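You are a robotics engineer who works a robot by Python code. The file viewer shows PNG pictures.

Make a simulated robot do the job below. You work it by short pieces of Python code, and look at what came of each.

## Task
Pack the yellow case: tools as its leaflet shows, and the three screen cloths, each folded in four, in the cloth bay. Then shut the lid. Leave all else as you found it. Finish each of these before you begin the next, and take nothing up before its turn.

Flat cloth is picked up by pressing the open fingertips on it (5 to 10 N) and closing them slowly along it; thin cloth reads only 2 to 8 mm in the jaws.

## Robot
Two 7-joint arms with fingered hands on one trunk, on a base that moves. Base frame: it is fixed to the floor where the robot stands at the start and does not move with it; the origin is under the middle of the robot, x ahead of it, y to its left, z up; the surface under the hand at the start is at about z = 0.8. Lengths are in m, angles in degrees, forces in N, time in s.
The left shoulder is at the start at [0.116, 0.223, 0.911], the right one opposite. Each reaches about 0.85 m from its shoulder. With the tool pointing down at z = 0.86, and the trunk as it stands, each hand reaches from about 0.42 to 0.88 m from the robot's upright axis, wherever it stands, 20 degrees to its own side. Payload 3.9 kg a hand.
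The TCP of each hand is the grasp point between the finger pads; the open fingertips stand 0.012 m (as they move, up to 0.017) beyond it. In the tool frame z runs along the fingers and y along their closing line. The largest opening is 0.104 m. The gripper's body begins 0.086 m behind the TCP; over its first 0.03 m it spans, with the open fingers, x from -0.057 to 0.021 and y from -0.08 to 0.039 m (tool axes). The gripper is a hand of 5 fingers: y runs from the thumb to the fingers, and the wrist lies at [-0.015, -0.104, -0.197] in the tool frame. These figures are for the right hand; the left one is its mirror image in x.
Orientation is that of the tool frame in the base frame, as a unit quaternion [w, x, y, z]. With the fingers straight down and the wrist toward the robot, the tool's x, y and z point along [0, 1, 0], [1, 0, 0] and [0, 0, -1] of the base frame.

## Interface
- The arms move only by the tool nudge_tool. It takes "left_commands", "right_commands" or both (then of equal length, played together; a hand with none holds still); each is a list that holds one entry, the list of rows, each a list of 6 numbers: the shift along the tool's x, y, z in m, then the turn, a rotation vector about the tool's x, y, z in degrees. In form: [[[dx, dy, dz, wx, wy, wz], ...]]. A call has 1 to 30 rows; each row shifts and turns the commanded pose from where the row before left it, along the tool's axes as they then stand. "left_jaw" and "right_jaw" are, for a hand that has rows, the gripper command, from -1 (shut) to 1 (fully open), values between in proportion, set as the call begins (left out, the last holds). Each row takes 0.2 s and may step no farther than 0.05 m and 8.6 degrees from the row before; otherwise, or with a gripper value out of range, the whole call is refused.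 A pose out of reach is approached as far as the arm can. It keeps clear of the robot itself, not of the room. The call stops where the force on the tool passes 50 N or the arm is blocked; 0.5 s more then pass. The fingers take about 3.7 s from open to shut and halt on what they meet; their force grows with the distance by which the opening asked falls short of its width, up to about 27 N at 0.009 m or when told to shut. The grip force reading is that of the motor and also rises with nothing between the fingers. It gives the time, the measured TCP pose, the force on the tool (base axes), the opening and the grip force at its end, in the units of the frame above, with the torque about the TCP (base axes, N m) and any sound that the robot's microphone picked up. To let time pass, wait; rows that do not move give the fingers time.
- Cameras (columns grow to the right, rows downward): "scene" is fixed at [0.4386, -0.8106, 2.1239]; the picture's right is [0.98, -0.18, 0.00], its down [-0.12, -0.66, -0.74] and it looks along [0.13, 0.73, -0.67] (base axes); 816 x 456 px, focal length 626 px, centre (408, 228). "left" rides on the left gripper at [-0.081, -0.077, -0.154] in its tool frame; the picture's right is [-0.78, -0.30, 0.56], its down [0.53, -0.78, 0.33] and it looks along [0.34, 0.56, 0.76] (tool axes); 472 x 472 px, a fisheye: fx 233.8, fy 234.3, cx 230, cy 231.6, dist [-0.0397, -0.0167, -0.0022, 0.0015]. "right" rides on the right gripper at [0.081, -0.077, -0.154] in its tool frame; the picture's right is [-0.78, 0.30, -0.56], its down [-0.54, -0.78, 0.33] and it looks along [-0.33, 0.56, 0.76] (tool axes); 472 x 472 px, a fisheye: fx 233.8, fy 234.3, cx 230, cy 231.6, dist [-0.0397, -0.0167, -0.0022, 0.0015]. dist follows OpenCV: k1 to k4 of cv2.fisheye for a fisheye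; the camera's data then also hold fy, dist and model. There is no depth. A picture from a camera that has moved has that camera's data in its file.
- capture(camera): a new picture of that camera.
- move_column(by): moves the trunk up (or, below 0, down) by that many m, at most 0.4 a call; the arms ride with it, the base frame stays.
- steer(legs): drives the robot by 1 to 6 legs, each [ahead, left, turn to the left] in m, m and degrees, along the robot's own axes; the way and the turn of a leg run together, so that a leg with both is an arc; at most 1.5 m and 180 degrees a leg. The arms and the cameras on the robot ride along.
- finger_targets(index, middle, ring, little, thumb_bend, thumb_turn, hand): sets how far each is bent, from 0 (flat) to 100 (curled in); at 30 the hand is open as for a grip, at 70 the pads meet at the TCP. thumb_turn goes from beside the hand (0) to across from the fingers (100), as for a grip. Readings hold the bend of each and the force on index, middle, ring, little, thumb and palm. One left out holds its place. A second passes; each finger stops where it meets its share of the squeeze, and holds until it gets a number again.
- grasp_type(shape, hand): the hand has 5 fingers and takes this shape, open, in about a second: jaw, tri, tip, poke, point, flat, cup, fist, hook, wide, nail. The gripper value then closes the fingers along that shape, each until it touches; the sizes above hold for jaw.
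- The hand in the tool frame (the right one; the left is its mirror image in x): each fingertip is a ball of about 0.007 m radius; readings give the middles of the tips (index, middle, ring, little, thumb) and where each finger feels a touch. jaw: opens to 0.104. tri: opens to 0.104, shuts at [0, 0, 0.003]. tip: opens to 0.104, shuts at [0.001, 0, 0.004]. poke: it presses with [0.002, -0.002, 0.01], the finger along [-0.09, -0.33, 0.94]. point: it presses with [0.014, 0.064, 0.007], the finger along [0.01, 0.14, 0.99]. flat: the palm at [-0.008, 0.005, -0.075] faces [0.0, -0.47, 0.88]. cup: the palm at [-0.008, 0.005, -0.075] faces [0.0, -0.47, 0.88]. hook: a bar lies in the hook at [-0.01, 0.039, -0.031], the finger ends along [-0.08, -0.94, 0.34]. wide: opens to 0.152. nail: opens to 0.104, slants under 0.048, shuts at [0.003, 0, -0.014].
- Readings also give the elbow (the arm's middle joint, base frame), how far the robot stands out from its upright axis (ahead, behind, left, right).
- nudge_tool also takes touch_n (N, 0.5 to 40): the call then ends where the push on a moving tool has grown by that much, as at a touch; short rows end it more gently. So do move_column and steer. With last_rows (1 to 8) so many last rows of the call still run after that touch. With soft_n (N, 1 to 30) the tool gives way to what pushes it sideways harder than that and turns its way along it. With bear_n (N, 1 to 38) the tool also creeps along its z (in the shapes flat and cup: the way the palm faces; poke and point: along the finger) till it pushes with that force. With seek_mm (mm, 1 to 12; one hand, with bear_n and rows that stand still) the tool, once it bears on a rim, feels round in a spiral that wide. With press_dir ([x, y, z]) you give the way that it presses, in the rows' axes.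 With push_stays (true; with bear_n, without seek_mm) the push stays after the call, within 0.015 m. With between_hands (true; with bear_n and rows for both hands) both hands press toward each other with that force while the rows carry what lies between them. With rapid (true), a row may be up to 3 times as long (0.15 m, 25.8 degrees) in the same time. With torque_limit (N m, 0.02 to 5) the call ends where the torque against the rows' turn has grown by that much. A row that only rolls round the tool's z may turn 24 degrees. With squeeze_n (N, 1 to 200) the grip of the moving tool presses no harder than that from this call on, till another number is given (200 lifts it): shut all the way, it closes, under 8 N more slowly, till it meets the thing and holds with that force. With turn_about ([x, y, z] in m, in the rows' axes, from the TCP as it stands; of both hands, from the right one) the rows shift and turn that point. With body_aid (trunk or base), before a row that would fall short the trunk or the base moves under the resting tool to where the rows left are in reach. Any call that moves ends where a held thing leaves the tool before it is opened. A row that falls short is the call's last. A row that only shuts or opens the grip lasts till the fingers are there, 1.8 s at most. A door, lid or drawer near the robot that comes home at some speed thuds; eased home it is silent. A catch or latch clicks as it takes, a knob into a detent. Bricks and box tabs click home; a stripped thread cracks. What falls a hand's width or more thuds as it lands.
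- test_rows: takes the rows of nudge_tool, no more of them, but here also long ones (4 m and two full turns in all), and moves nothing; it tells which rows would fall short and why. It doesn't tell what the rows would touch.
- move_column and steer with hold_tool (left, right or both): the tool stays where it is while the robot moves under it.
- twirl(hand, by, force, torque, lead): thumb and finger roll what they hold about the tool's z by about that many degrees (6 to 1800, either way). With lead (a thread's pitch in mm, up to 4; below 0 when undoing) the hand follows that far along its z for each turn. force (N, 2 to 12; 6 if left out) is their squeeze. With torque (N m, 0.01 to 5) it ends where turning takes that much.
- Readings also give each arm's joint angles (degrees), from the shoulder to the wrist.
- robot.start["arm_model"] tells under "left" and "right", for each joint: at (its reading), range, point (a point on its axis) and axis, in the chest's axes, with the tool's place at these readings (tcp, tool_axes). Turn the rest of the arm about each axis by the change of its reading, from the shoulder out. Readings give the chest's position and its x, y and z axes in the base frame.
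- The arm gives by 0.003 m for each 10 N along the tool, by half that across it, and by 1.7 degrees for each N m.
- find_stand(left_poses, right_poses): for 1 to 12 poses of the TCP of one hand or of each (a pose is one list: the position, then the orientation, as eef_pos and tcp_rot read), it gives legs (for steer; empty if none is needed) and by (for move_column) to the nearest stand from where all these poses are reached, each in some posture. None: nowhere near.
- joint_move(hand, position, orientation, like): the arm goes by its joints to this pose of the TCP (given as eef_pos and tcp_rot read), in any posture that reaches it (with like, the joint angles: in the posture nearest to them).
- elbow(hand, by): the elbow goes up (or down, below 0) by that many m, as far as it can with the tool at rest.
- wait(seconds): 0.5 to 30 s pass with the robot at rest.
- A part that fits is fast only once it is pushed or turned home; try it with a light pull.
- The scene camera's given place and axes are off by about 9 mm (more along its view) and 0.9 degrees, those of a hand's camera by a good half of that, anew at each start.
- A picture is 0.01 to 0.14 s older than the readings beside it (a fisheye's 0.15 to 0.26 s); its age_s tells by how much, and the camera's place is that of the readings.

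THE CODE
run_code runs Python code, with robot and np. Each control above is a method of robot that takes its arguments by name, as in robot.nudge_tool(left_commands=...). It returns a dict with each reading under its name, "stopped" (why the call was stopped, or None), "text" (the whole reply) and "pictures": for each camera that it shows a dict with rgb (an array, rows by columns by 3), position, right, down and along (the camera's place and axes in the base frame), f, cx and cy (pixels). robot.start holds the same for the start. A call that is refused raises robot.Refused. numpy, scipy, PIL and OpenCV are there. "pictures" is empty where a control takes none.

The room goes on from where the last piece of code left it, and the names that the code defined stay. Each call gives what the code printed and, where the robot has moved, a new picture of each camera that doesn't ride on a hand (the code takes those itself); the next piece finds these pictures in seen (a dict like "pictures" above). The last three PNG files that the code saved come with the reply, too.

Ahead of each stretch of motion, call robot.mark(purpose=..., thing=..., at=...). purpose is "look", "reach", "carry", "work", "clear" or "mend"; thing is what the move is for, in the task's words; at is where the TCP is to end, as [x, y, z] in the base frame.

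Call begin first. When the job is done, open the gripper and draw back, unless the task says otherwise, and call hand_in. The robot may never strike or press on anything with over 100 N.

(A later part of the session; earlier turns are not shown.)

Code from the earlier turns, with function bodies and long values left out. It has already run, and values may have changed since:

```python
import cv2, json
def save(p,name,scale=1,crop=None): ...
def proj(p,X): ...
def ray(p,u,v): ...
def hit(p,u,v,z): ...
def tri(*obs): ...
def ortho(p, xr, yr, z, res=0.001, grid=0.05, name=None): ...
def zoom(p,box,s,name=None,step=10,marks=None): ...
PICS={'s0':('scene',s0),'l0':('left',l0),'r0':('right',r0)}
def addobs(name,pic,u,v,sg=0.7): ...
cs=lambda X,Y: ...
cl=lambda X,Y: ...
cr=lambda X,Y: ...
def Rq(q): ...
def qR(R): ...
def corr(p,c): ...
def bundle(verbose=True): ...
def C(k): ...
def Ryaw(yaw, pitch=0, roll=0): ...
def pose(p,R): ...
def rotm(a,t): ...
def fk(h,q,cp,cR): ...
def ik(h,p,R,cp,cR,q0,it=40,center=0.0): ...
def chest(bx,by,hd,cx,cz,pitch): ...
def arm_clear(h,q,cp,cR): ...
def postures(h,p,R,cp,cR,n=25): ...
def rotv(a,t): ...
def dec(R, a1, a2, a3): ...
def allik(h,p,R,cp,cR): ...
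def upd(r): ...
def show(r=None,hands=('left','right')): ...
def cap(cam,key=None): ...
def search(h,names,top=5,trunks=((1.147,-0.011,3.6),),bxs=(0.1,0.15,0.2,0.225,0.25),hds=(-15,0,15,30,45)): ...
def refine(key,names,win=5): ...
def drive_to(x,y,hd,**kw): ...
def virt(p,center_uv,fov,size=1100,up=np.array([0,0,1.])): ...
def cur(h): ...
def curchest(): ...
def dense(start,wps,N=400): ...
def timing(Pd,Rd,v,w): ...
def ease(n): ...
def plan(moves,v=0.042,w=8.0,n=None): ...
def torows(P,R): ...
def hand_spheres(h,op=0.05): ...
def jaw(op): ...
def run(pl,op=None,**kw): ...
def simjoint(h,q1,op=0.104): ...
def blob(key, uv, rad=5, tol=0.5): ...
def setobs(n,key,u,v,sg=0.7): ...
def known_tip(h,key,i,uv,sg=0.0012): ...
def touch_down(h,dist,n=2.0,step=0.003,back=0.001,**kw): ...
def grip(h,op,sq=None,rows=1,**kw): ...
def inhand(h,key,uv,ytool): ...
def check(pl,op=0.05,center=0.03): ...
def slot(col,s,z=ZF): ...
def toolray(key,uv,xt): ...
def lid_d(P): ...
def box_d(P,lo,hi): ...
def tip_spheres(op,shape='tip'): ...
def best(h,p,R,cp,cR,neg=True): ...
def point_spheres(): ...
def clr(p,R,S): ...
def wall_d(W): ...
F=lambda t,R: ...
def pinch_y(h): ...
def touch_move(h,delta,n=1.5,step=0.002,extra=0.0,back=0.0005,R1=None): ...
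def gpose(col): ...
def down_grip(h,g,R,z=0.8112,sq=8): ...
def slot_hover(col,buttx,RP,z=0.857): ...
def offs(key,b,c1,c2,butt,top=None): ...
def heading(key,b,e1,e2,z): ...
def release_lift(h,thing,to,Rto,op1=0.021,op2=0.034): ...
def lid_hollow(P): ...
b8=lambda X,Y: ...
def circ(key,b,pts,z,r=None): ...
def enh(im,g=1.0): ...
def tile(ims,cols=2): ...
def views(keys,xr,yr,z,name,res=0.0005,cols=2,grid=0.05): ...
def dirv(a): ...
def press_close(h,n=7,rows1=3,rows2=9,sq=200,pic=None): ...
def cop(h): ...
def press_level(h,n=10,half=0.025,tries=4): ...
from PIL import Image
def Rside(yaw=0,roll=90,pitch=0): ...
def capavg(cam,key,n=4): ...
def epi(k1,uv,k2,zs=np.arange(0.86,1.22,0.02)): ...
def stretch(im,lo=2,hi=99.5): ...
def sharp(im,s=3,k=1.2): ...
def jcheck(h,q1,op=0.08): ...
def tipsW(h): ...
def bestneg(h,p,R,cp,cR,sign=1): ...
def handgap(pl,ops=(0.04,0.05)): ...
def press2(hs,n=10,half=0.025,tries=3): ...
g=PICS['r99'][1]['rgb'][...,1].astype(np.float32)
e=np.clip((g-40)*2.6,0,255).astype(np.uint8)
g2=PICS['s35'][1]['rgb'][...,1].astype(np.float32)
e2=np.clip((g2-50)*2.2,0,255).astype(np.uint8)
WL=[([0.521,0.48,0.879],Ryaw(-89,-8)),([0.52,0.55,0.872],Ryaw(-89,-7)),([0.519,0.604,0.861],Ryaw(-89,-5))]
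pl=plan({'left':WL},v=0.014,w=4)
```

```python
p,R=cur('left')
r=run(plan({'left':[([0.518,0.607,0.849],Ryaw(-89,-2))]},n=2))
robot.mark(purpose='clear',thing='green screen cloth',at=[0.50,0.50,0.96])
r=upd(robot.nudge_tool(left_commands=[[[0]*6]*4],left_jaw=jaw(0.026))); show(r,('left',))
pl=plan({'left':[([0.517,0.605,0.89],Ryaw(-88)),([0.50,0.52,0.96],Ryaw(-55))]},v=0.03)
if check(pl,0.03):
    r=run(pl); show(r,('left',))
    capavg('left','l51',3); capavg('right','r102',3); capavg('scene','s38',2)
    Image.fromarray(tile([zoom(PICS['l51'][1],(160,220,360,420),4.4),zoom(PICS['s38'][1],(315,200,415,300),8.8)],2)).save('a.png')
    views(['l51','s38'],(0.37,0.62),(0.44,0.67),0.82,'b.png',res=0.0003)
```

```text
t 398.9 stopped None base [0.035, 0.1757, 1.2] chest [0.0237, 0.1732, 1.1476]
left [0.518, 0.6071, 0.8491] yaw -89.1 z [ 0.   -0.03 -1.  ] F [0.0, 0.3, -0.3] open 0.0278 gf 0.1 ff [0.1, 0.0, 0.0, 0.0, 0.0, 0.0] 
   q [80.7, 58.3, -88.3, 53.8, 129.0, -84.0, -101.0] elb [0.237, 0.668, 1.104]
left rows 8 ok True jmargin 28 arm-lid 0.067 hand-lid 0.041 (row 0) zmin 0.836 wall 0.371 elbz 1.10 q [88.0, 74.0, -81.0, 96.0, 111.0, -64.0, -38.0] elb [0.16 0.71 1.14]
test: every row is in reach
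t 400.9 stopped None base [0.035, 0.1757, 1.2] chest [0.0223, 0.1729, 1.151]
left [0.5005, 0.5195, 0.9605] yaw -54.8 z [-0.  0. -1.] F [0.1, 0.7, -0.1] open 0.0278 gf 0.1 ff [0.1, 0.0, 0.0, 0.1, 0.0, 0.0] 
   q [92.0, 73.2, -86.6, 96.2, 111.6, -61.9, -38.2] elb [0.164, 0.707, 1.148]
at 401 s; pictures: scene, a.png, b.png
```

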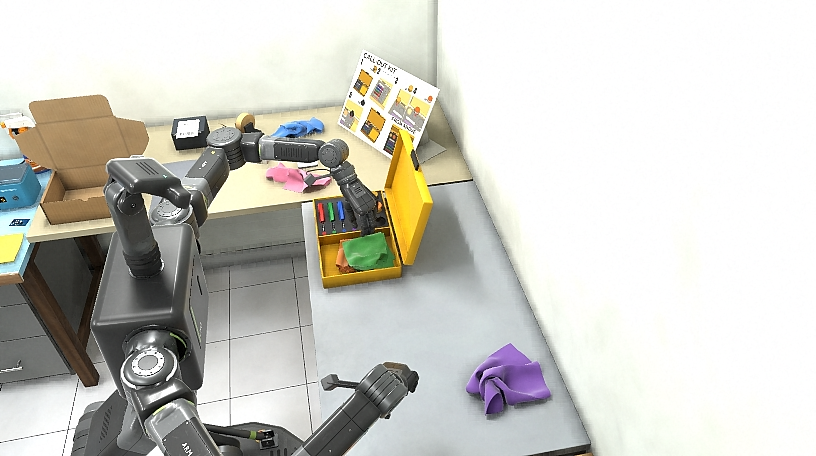

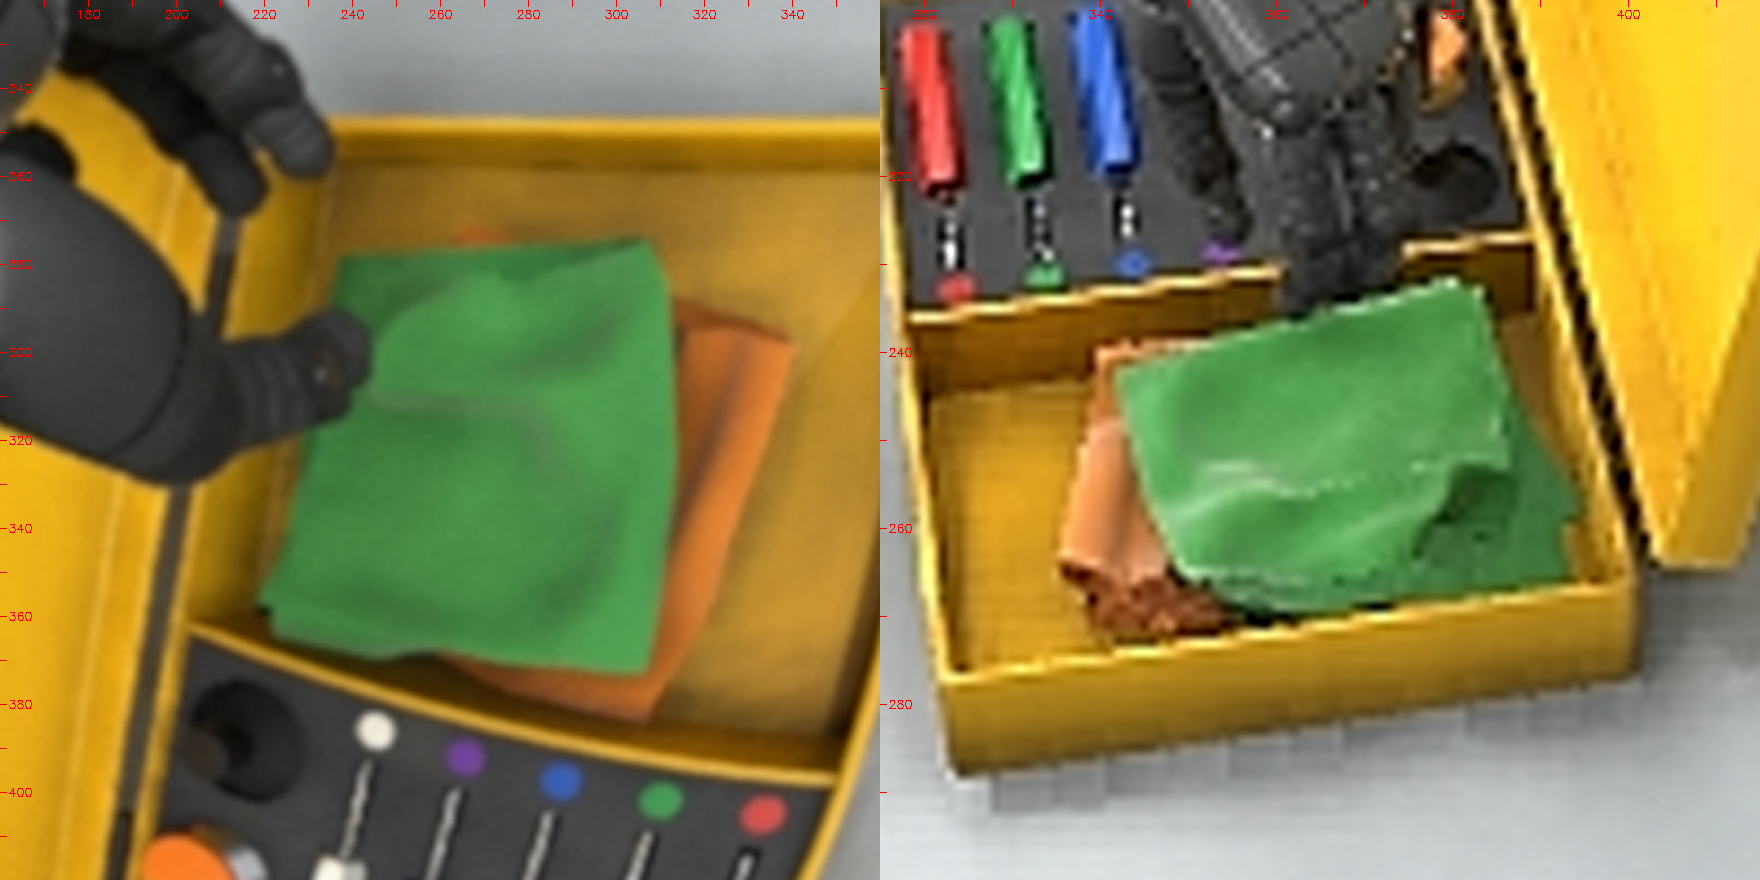

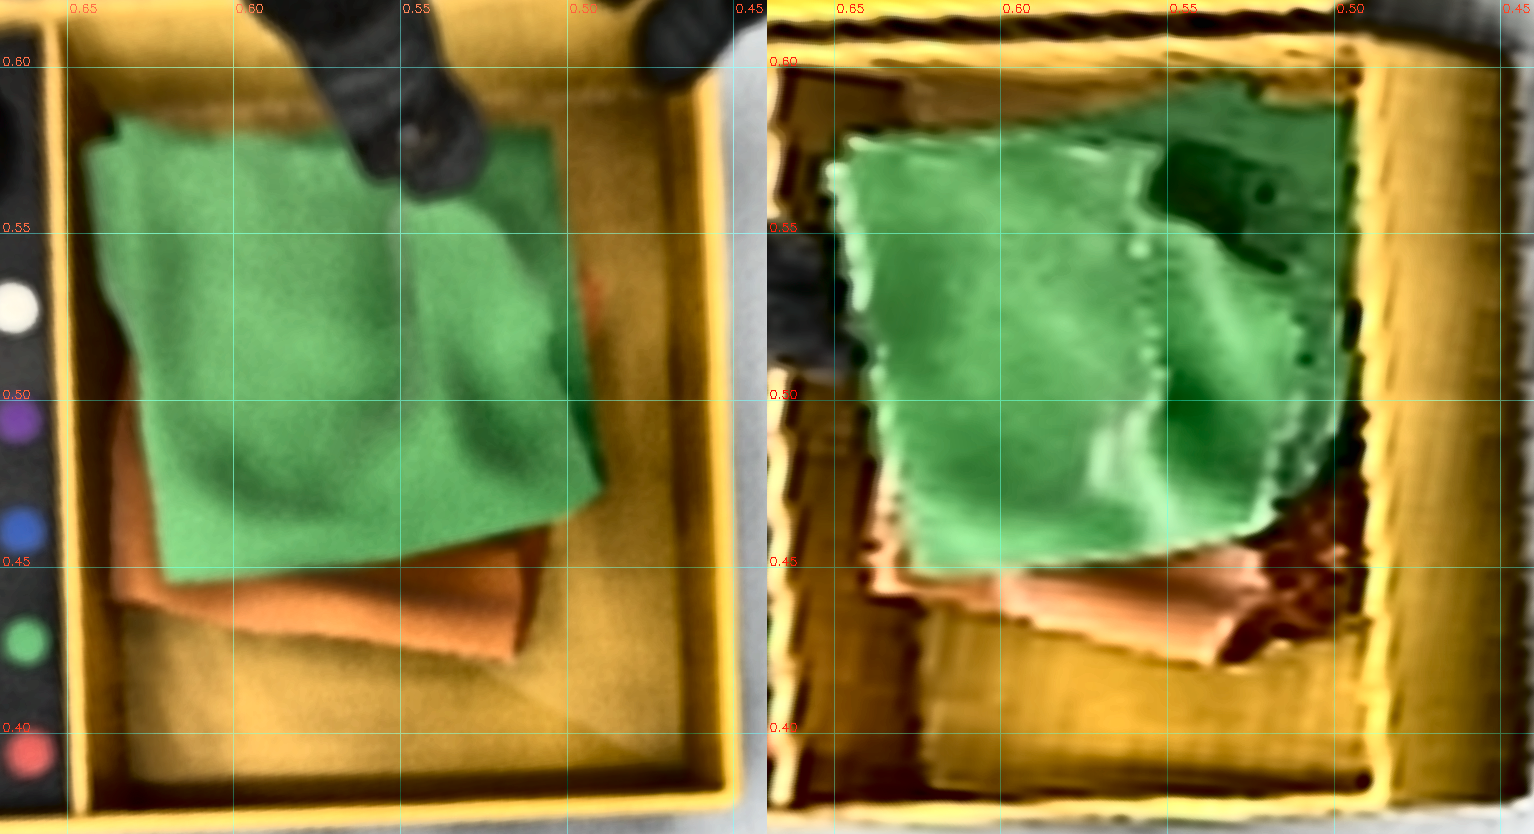

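```python
T0=np.array([0.69,0.65,1.08])
ks=[]
for k,(cam,p) in PICS.items():
    c=C(k); d=T0-c['position']; dist=np.linalg.norm(d); ang=np.degrees(np.arccos(d@np.array(c['along'])/dist))
    if cam!='scene' and ang<56: ks.append((round(dist,2),round(ang),k,np.round(c['position'],2).tolist()))
ks.sort(); print(ks[:24])
sel=[k[2] for k in ks[:4]]+['r63','r93','r94','s38']
Image.fromarray(tile([sharp(virt(C(k),proj(C(k),T0),np.degrees(2*np.arctan(0.09/np.linalg.norm(T0-C(k)['position']))),460),4,0.7) for k in sel],4)).save('a.png'); print(sel)
```

```text
[(np.float64(0.23), 53, 'r6', [0.55, 0.56, 1.24]), (np.float64(0.23), 53, 'r7', [0.55, 0.56, 1.24]), (np.float64(0.27), 50, 'r42', [0.42, 0.59, 1.08]), (np.float64(0.28), 54, 'l28', [0.5, 0.45, 1.1]), (np.float64(0.29), 55, 'r38', [0.42, 0.75, 1.03]), (np.float64(0.3), 41, 'l18', [0.46, 0.46, 1.11]), (np.float64(0.3), 41, 'l19', [0.46, 0.46, 1.11]), (np.float64(0.33), 55, 'r25', [0.4, 0.8, 1.06]), (np.float64(0.34), 20, 'r3', [0.61, 0.41, 1.31]), (np.float64(0.34), 52, 'l20', [0.41, 0.46, 1.14]), (np.float64(0.35), 53, 'r28', [0.37, 0.79, 1.07]), (np.float64(0.39), 23, 'r2', [0.41, 0.76, 1.33]), (np.float64(0.41), 11, 'l3', [0.41, 0.52, 1.34]), (np.float64(0.42), 52, 'r16', [0.42, 0.33, 1.06]), (np.float64(0.44), 43, 'l0', [0.38, 0.34, 1.14]), (np.float64(0.51), 21, 'l1', [0.38, 0.34, 1.34]), (np.float64(0.54), 41, 'l40', [0.51, 0.17, 1.26]), (np.float64(0.58), 54, 'r81', [0.46, 0.12, 1.05]), (np.float64(0.6), 43, 'l9', [0.34, 0.21, 1.3]), (np.float64(0.7), 38, 'r91', [0.5, 0.0, 1.25]), (np.float64(0.74), 30, 'r56', [0.37, 0.05, 1.37]), (np.float64(0.74), 30, 'r57', [0.37, 0.05, 1.37]), (np.float64(0.74), 30, 'r58', [0.37, 0.05, 1.37]), (np.float64(0.74), 30, 'r59', [0.37, 0.05, 1.37])]
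['r6', 'r7', 'r42', 'l28', 'r63', 'r93', 'r94', 's38']
at 401 s; pictures: a.png
```

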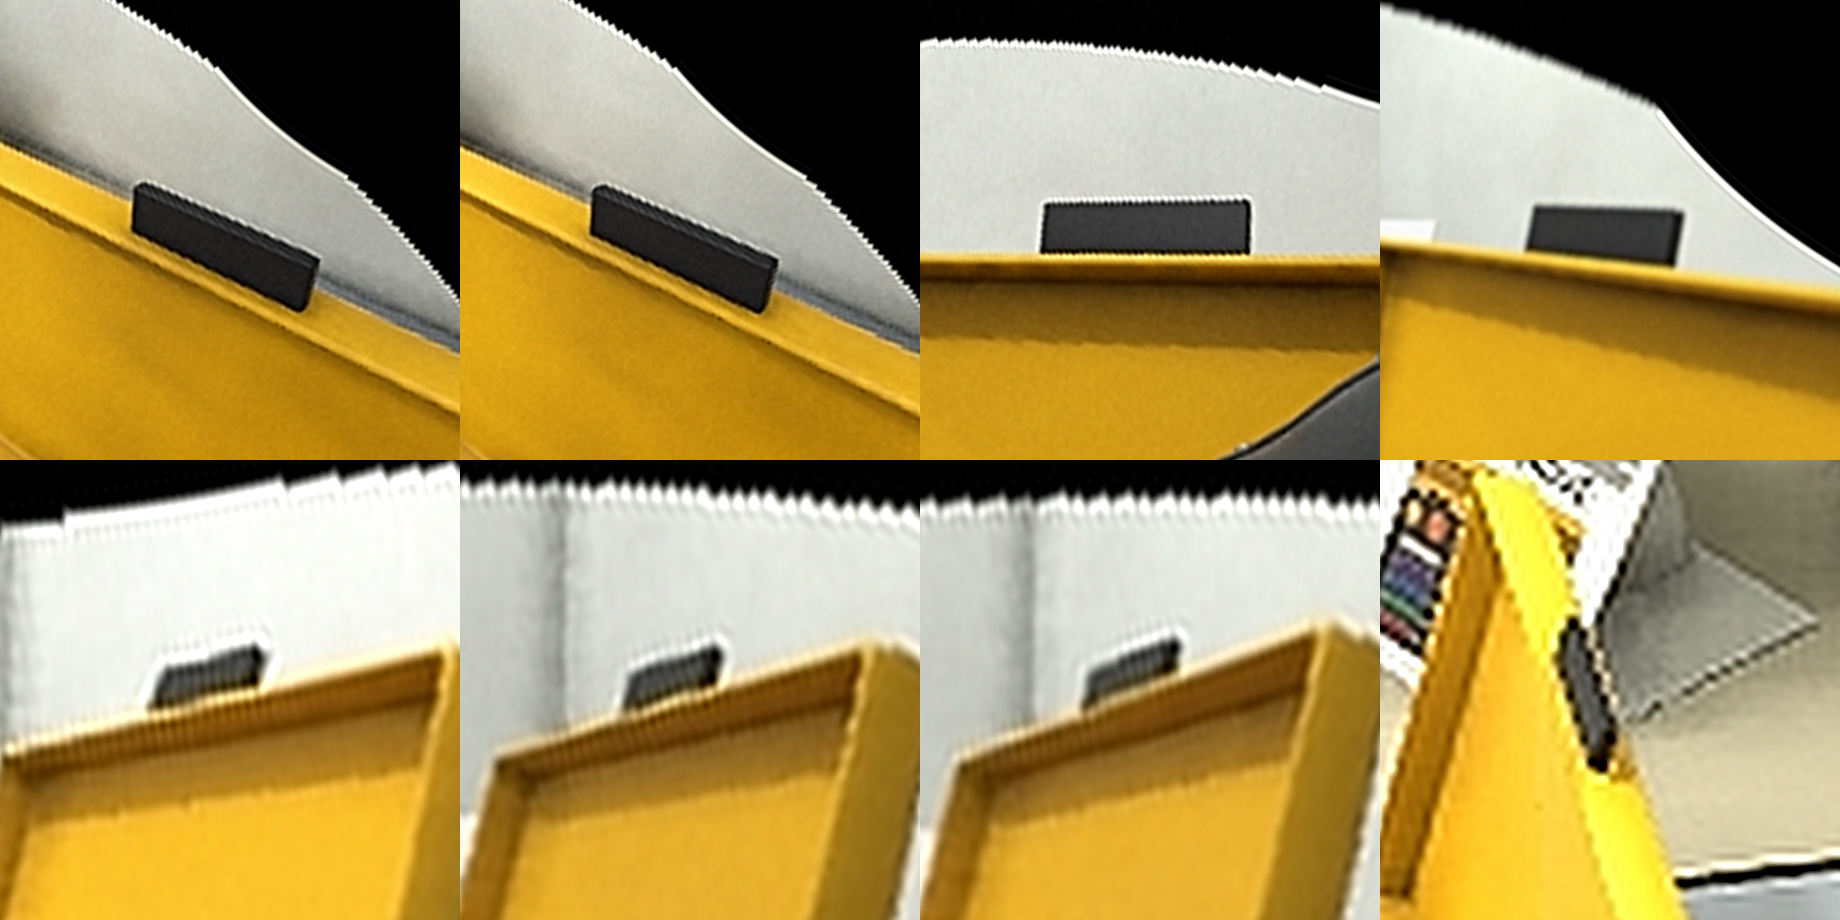

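```python
T0=np.array([0.79,0.06,0.81]); ks=[]
for k,(cam,p) in PICS.items():
    c=C(k); d=T0-c['position']; dist=np.linalg.norm(d); ang=np.degrees(np.arccos(d@np.array(c['along'])/dist))
    if cam!='scene' and ang<52:
        uv=proj(c,T0); px=p['rgb'][int(uv[1])-6:int(uv[1])+6,int(uv[0])-6:int(uv[0])+6].reshape(-1,3).mean(0)
        if px[2]>px[1]+20: ks.append((round(float(dist),2),round(ang),k,np.round(c['position'],2).tolist()))
ks.sort(); print(ks[:20])
sel=[k[2] for k in ks[:3]]+['r91','l40','l10']
Image.fromarray(tile([sharp(stretch(virt(C(k),proj(C(k),T0),np.degrees(2*np.arctan(0.135/np.linalg.norm(T0-C(k)['position']))),600),1,99.9),5,0.7) for k in sel],3)).save('a.png'); print(sel)
views(['r91','l40','s26'],(0.68,0.93),(-0.05,0.20),0.805,'c.png',res=0.00042,cols=3)
```

```text
[(0.22, 42, 'r26', [0.71, 0.18, 0.98]), (0.34, 35, 'l37', [0.55, 0.24, 0.97]), (0.34, 35, 'l38', [0.55, 0.24, 0.97]), (0.34, 45, 'l30', [0.62, 0.3, 0.98]), (0.36, 32, 'l39', [0.55, 0.24, 1.01]), (0.36, 40, 'l29', [0.6, 0.24, 1.06]), (0.38, 28, 'r62', [0.51, 0.0, 1.05]), (0.39, 43, 'l31', [0.55, 0.31, 0.98]), (0.4, 21, 'r87', [0.43, 0.19, 0.95]), (0.41, 31, 'l10', [0.51, 0.21, 1.07]), (0.41, 42, 'l43', [0.44, 0.19, 0.98]), (0.41, 50, 'r81', [0.46, 0.12, 1.05]), (0.43, 41, 'l42', [0.42, 0.19, 0.99]), (0.48, 14, 'r79', [0.45, 0.01, 1.14]), (0.48, 14, 'r80', [0.45, 0.01, 1.14]), (0.48, 43, 'l24', [0.44, 0.26, 1.07]), (0.49, 36, 'r49', [0.32, 0.01, 0.96]), (0.49, 37, 'r48', [0.32, 0.01, 0.96]), (0.51, 18, 'r43', [0.36, 0.09, 1.08]), (0.51, 30, 'r50', [0.33, 0.01, 1.03])]
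['r26', 'l37', 'l38', 'r91', 'l40', 'l10']
at 401 s; pictures: a.png, c.png
```

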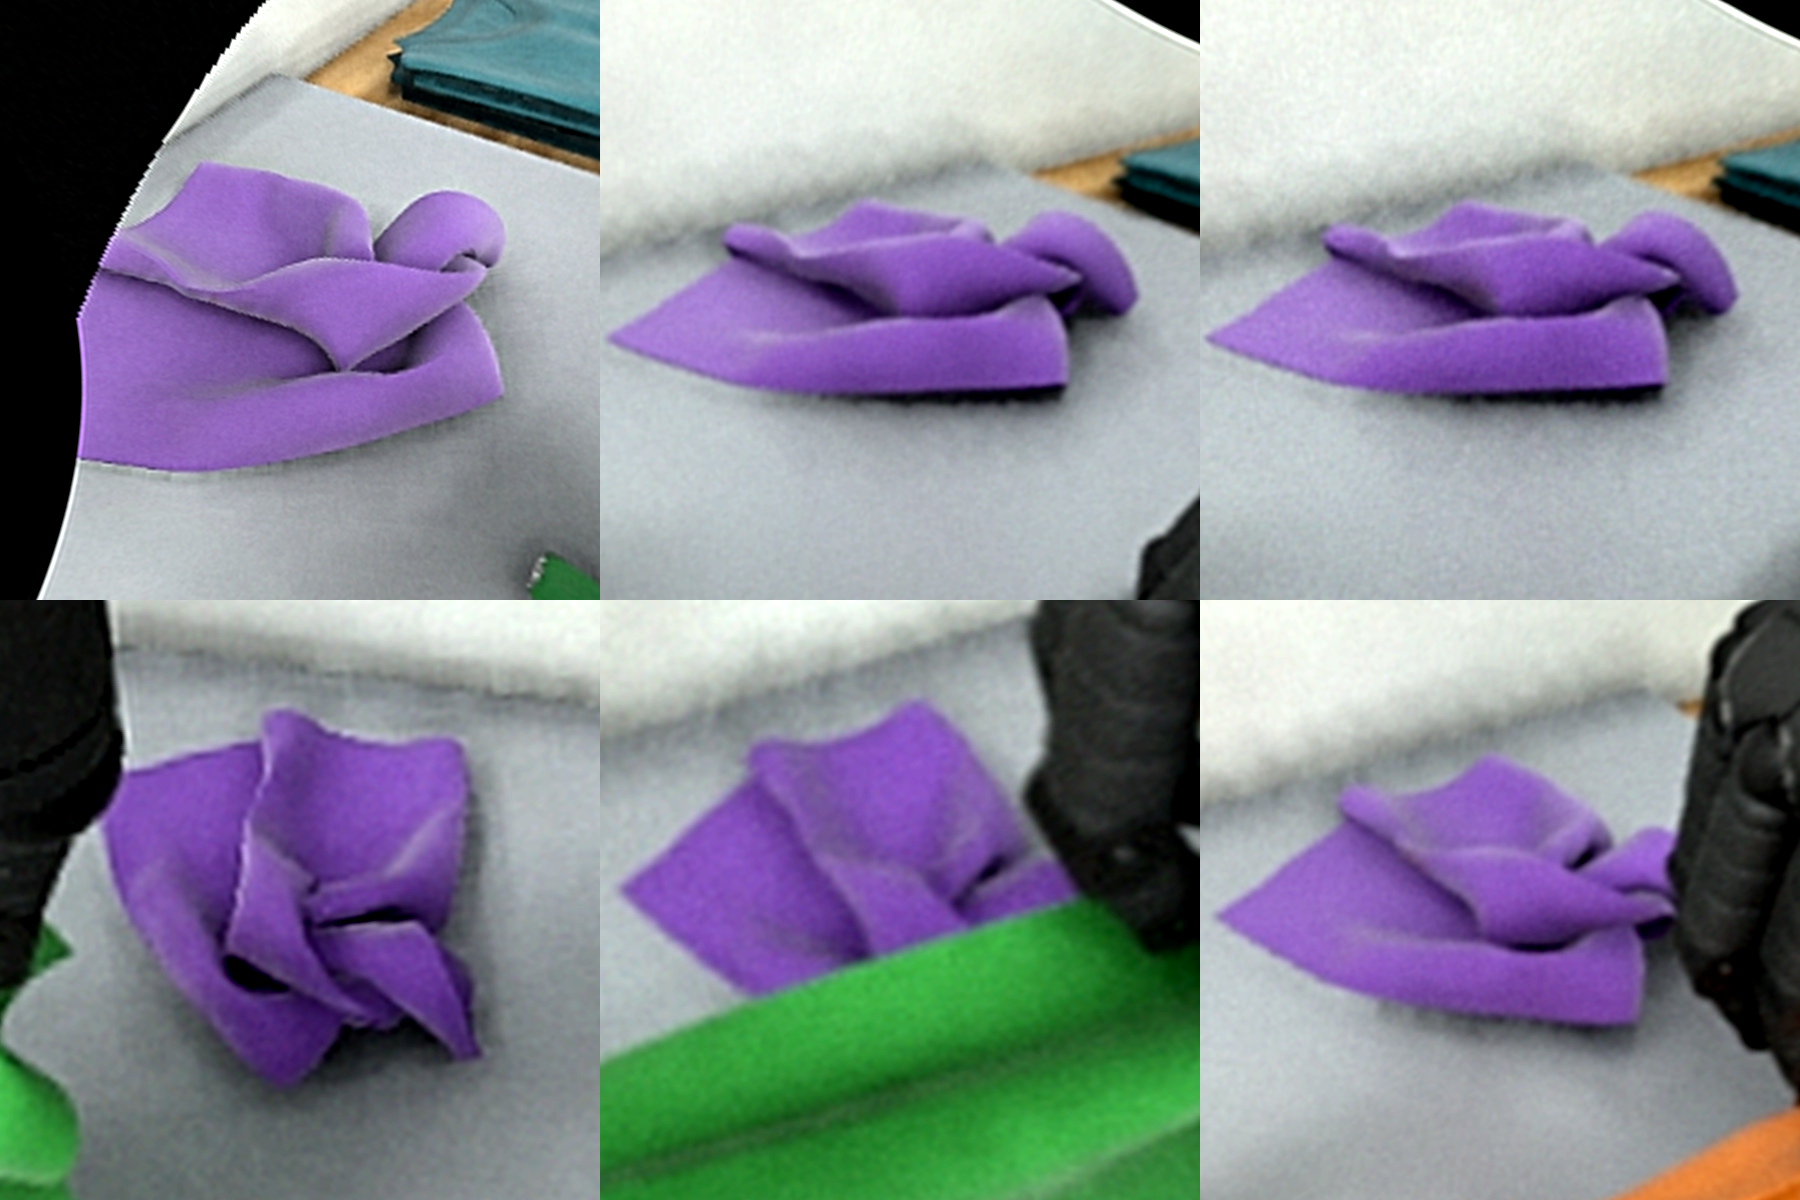

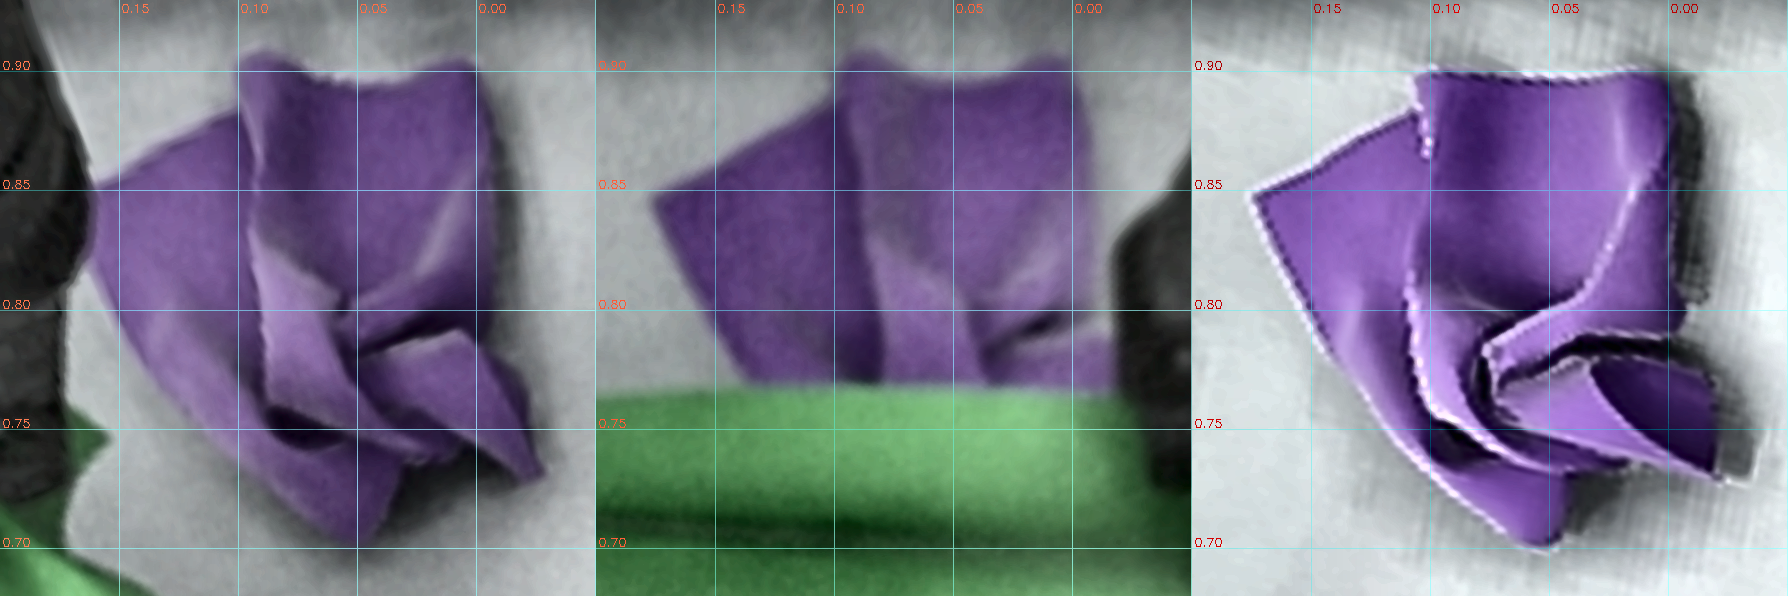

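```python
Rg=Ryaw(15,4,0); G=np.array([0.697,0.061,0.82])
robot.mark(purpose='reach',thing='purple screen cloth',at=[0.697,0.061,0.815])
pl=plan({'right':[(G+[-0.02,-0.012,0.06],Rg),(G,Rg)],'left':[([0.51,0.42,0.96],Ryaw(-35)),([0.58,0.33,0.93],Ryaw(-15))]},v=0.035)
print(handgap(pl).round(2))
if check(pl,0.04):
    r=run(pl,op={'left':0.038})
    robot.mark(purpose='work',thing='purple screen cloth',at=[0.51,0.085,0.815])
    d=Rg.T@np.array([-0.0205,0.0027,0.0])
    rows=[[0]*6]*3+[list(map(float,d*0.5))+[0,0,0]]+[list(map(float,d))+[0,0,0]]*8+[list(map(float,d*0.5))+[0,0,0]]
    r=upd(robot.nudge_tool(right_commands=[rows],bear_n=6)); show(r)
    capavg('left','l52',3); capavg('right','r103',3); cap('scene','s39')
    views(['l52','r103','s39'],(0.47,0.77),(-0.04,0.26),0.803,'a.png',res=0.00048,cols=3)
```

```text
[0.49 0.47 0.44 0.41 0.39 0.36 0.3  0.26 0.22 0.19 0.17 0.16 0.15]
right rows 12 ok True jmargin 44 arm-lid 0.388 hand-lid 0.317 (row 12) zmin 0.806 wall 0.187 elbz 1.07 q [78.0, 23.0, -84.0, 60.0, 62.0, -53.0, 30.0] elb [ 0.37 -0.15  1.07]
left rows 12 ok True jmargin 31 arm-lid 0.127 hand-lid 0.074 (row 4) zmin 0.918 wall 0.307 elbz 1.13 q [88.0, 44.0, -87.0, 103.0, 60.0, -64.0, 48.0] elb [0.3  0.61 1.13]
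test: every row is in reach
t 407.6 stopped None base [0.035, 0.1757, 1.2] chest [0.0238, 0.1731, 1.1481]
left [0.5802, 0.3301, 0.9297] yaw -15.1 z [-0.   -0.01 -1.  ] F [0.1, 0.1, -0.3] open 0.039 gf 0.1 ff [0.1, 0.1, 0.0, 0.0, 0.0, 0.1] 
   q [95.0, 44.1, -95.3, 102.6, 62.4, -59.5, 50.9] elb [0.302, 0.615, 1.151]
right [0.5136, 0.0836, 0.815] yaw 15.0 z [-0.06 -0.02 -1.  ] F [0.9, -0.2, 3.8] open 0.04 gf 0.1 ff [0.0, 0.0, 0.0, 0.0, 0.0, 0.0] 
   q [74.3, 39.2, -90.1, 110.2, 41.1, -67.9, 65.8] elb [0.322, -0.236, 1.059]
at 408 s; pictures: scene, a.png
```

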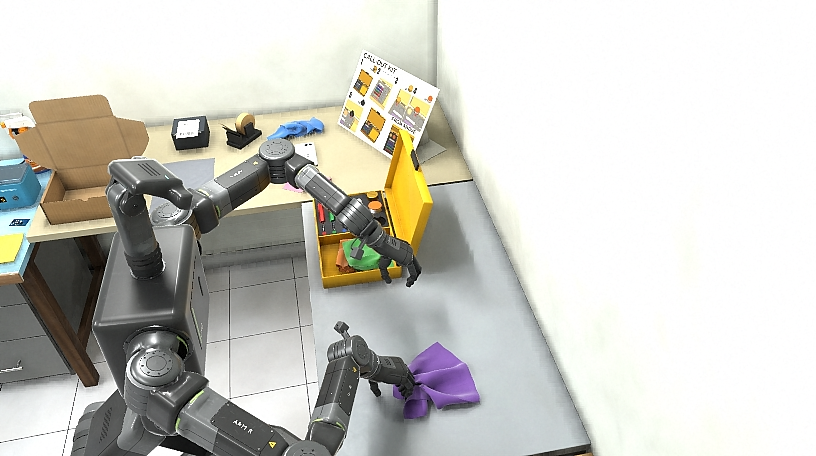

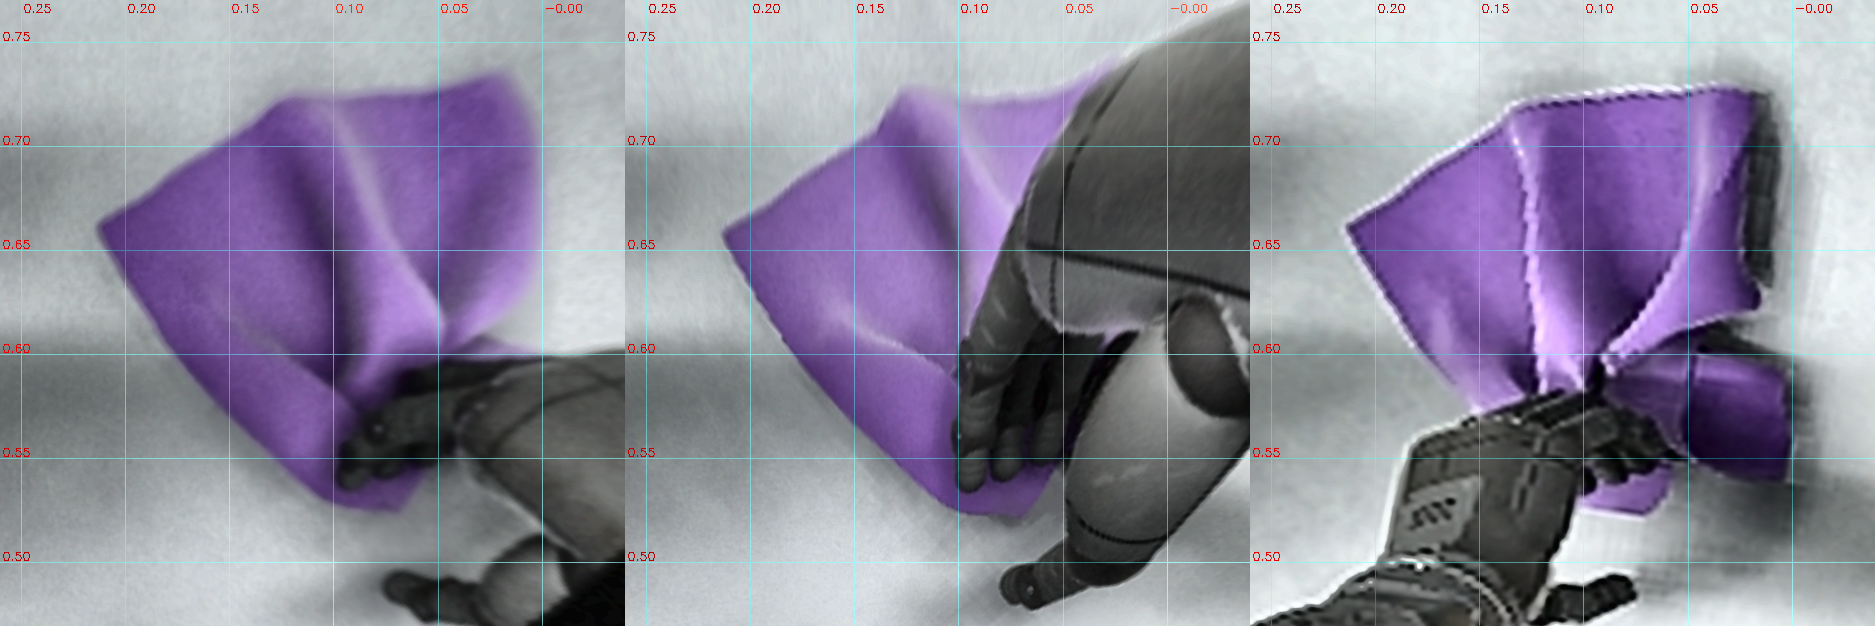

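```python
GL=np.array([0.6405,0.1735,0.818]); RL=Ryaw(31,-0.3)
pR,RR_=cur('right')
pl=plan({'right':[(pR+[-0.005,-0.008,0.05],RR_),([0.48,-0.09,0.99],Ryaw(20,0,55))],'left':[(GL+[-0.005,0.035,0.07],Ryaw(20)),(GL+[0,0.002,0.025],RL),(GL,RL)]},v=0.028)
print(handgap(pl).round(2))
if check(pl,0.04):
    robot.mark(purpose='reach',thing='purple screen cloth',at=[0.6405,0.1735,0.812])
    r=run(pl,op={'left':0.036})
    r=press_level('left',10,0.03,tries=2); show(r); print(r['left_fingertips'])
    capavg('left','l53',2); capavg('right','r104',2)
    Image.fromarray(tile([zoom(PICS['l53'][1],(170,200,320,350),6),sharp(virt(C('r104'),proj(C('r104'),GL),30,900),6,0.7)],2)).save('a.png')
```

```text
[0.12 0.11 0.09 0.08 0.09 0.1  0.09 0.09 0.09 0.09 0.1  0.11 0.12 0.13]
right rows 13 ok True jmargin 23 arm-lid 0.394 hand-lid 0.356 (row 0) zmin 0.801 wall 0.371 elbz 1.06 q [61.0, 79.0, -62.0, 98.0, 141.0, -52.0, -4.0] elb [ 0.15 -0.37  1.11]
left rows 13 ok True jmargin 22 arm-lid 0.127 hand-lid 0.090 (row 0) zmin 0.806 wall 0.260 elbz 1.07 q [80.0, -1.0, -94.0, 59.0, 43.0, -83.0, 97.0] elb [0.38 0.38 1.07]
test: every row is in reach
cop y -0.018 x -0.001 F 12.4 [0.6414 0.1737 0.8124]
cop y 0.001 x -0.003 F 8.8 [0.6414 0.1738 0.8122]
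t 413.4 stopped None base [0.035, 0.1757, 1.2] chest [0.0228, 0.1702, 1.1475]
left [0.6414, 0.1738, 0.8122] yaw 31.2 z [ 0.    0.01 -1.  ] F [-0.2, 0.5, 8.8] open 0.0377 gf 0.0 ff [0.0, 0.0, 0.0, 0.0, 0.0, 0.0] 
   q [82.8, -0.9, -99.6, 58.9, 47.6, -80.1, 99.2] elb [0.379, 0.378, 1.0819]
right [0.4791, -0.0902, 0.9874] yaw 19.9 z [-0.29  0.77 -0.57] F [0.1, -0.2, 0.9] open 0.04 gf 0.1 ff [0.0, 0.0, 0.0, 0.1, 0.1, 0.0] 
   q [63.8, 78.7, -65.3, 98.1, 141.0, -51.6, -3.4] elb [0.149, -0.366, 1.112]
[[-0.0085, 0.025, 0.0037], [0.0089, 0.0248, 0.0036], [0.0246, -0.0079, -0.0549], [0.0362, -0.0081, -0.0609], [0.0002, -0.025, 0.0029]]
at 413 s; pictures: scene, a.png
```

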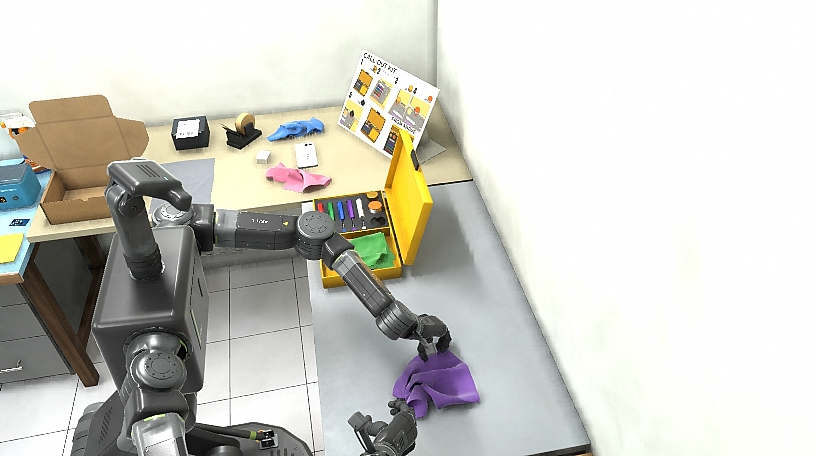

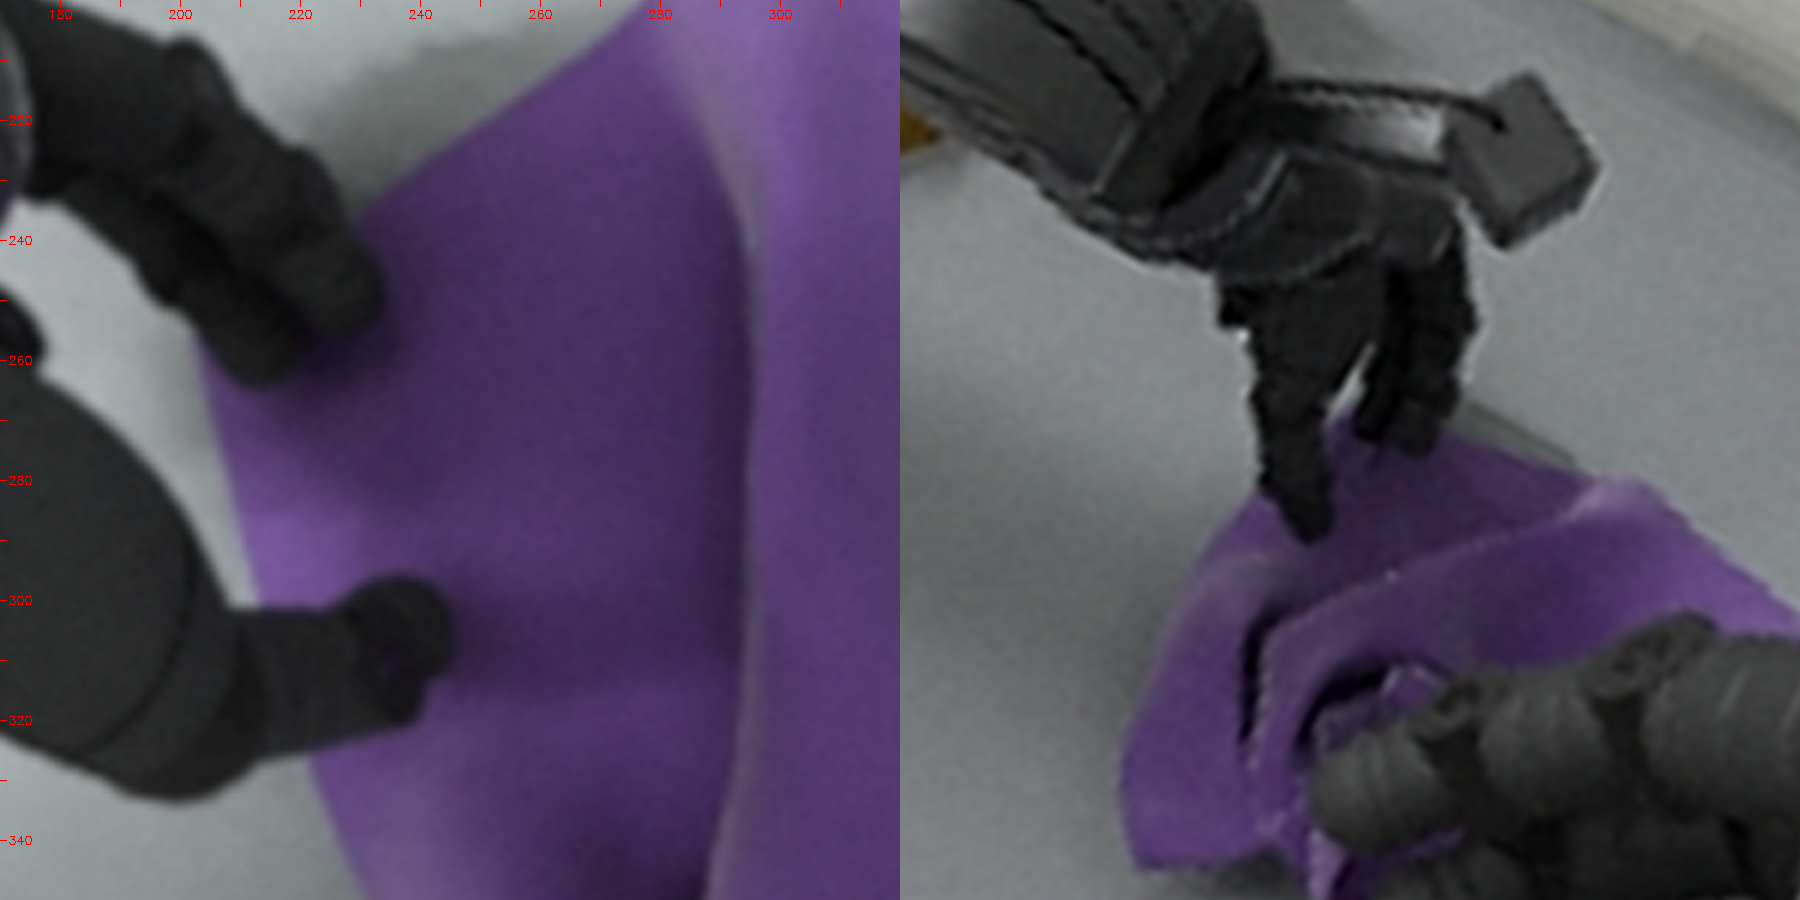

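```python
r=upd(robot.nudge_tool(left_commands=[[[0]*6]*8],left_jaw=-1.0,bear_n=10)); show(r,('left',)); print(r['left_fingertips'])
robot.mark(purpose='work',thing='purple screen cloth',at=[0.52,0.24,1.19])
p,R=cur('left'); r=run({'left':(np.array([p+[0,0,z] for z in (0,0.007,0.018,0.033,0.05)]),[R]*5)}); show(r,('left',))
cap('left','l54'); cap('right','r105')
Image.fromarray(tile([zoom(PICS['l54'][1],(170,200,320,350),5),sharp(virt(C('r105'),proj(C('r105'),GL+[0,0,0.02]),30,750),6,0.7)],2)).save('a.png')
```

```text
t 417.2 stopped None base [0.035, 0.1757, 1.2] chest [0.0225, 0.1701, 1.1475]
left [0.6412, 0.1734, 0.8124] yaw 31.0 z [ 0.    0.01 -1.  ] F [-1.7, -0.3, 9.2] open 0.0 gf 26.7 ff [0.0, 0.1, 0.0, 0.0, 0.1, 0.0] 
   q [82.7, -0.9, -99.3, 58.8, 47.5, -80.1, 98.9] elb [0.379, 0.378, 1.081]
[[-0.007, -0.0024, 0.0019], [0.0085, 0.0031, 0.004], [0.0252, -0.005, -0.065], [0.038, -0.0064, -0.0707], [-0.0001, -0.0083, 0.003]]
t 418.5 stopped None base [0.035, 0.1757, 1.2] chest [0.0239, 0.1703, 1.1475]
left [0.6409, 0.1748, 0.8567] yaw 31.1 z [ 0.    0.01 -1.  ] F [0.6, -0.2, -0.5] open 0.0 gf 27.0 ff [0.1, 0.1, 0.0, 0.0, 0.1, 0.1] 
   q [86.4, 0.8, -96.3, 63.0, 49.2, -84.7, 97.5] elb [0.383, 0.388, 1.103]
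at 419 s; pictures: scene, a.png
```

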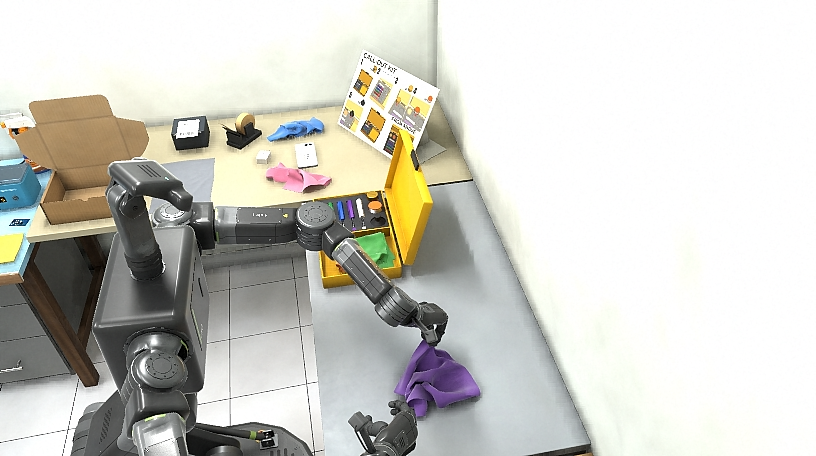

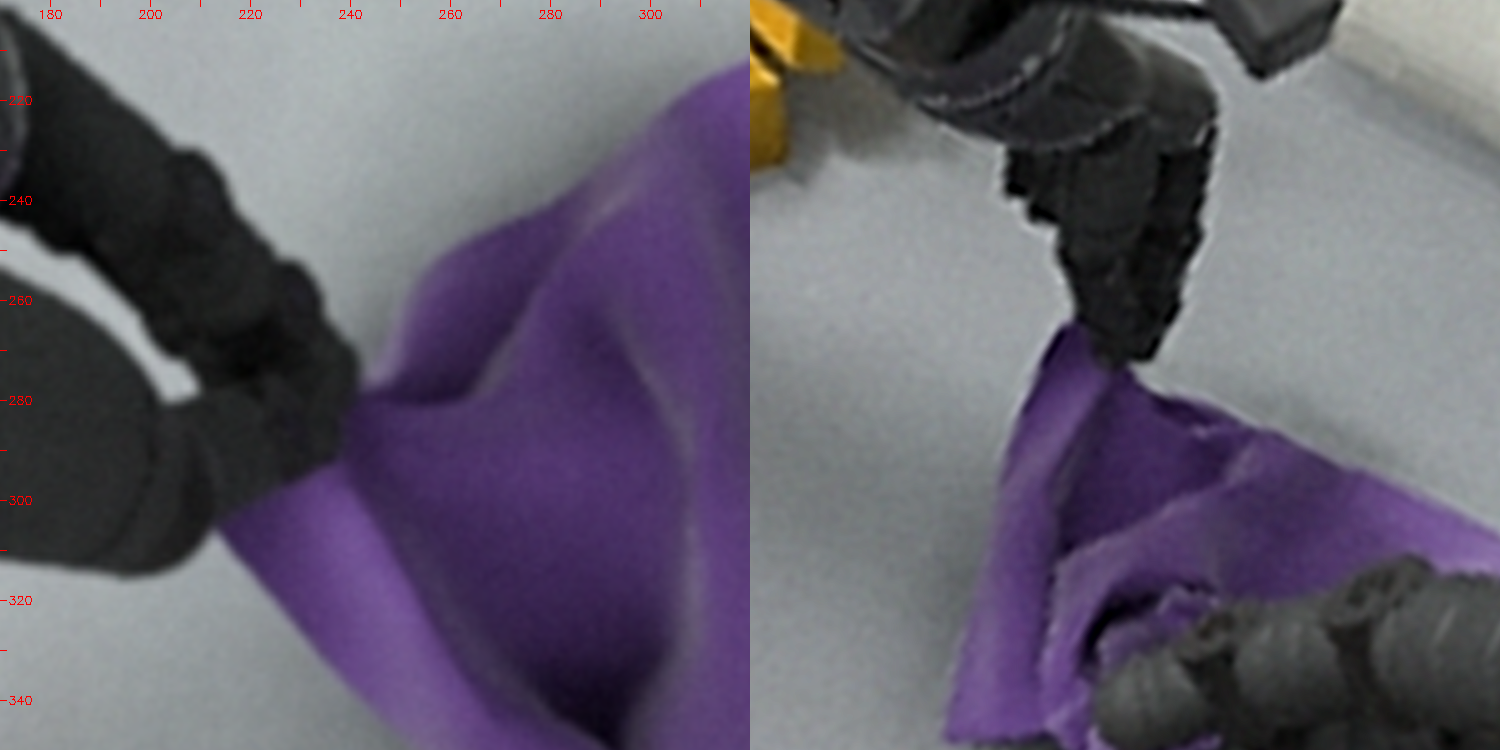

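```python
show()
capavg('scene','s40',3); capavg('left','l55',2); capavg('right','r106',2)
a=zoom(PICS['s40'][1],(400,100,680,320),4,None,20)
Image.fromarray(a).save('a.png')
Image.fromarray(tile([cv2.resize(PICS['l55'][1]['rgb'],None,fx=2,fy=2,interpolation=cv2.INTER_CUBIC),cv2.resize(PICS['r106'][1]['rgb'],None,fx=2,fy=2,interpolation=cv2.INTER_CUBIC)],2)).save('b.png')
```

```text
t 418.5 stopped None base [0.035, 0.1757, 1.2] chest [0.0239, 0.1703, 1.1475]
left [0.6409, 0.1748, 0.8567] yaw 31.1 z [ 0.    0.01 -1.  ] F [0.6, -0.2, -0.5] open 0.0 gf 27.0 ff [0.1, 0.1, 0.0, 0.0, 0.1, 0.1] 
   q [86.4, 0.8, -96.3, 63.0, 49.2, -84.7, 97.5] elb [0.383, 0.388, 1.103]
right [0.4796, -0.0902, 0.9874] yaw 19.9 z [-0.29  0.77 -0.57] F [-0.1, -0.2, 0.8] open 0.04 gf 0.0 ff [0.1, 0.0, 0.0, 0.1, 0.0, 0.1] 
   q [63.8, 78.8, -65.3, 98.2, 141.0, -51.5, -3.4] elb [0.148, -0.366, 1.113]
at 422 s; pictures: a.png, b.png
```

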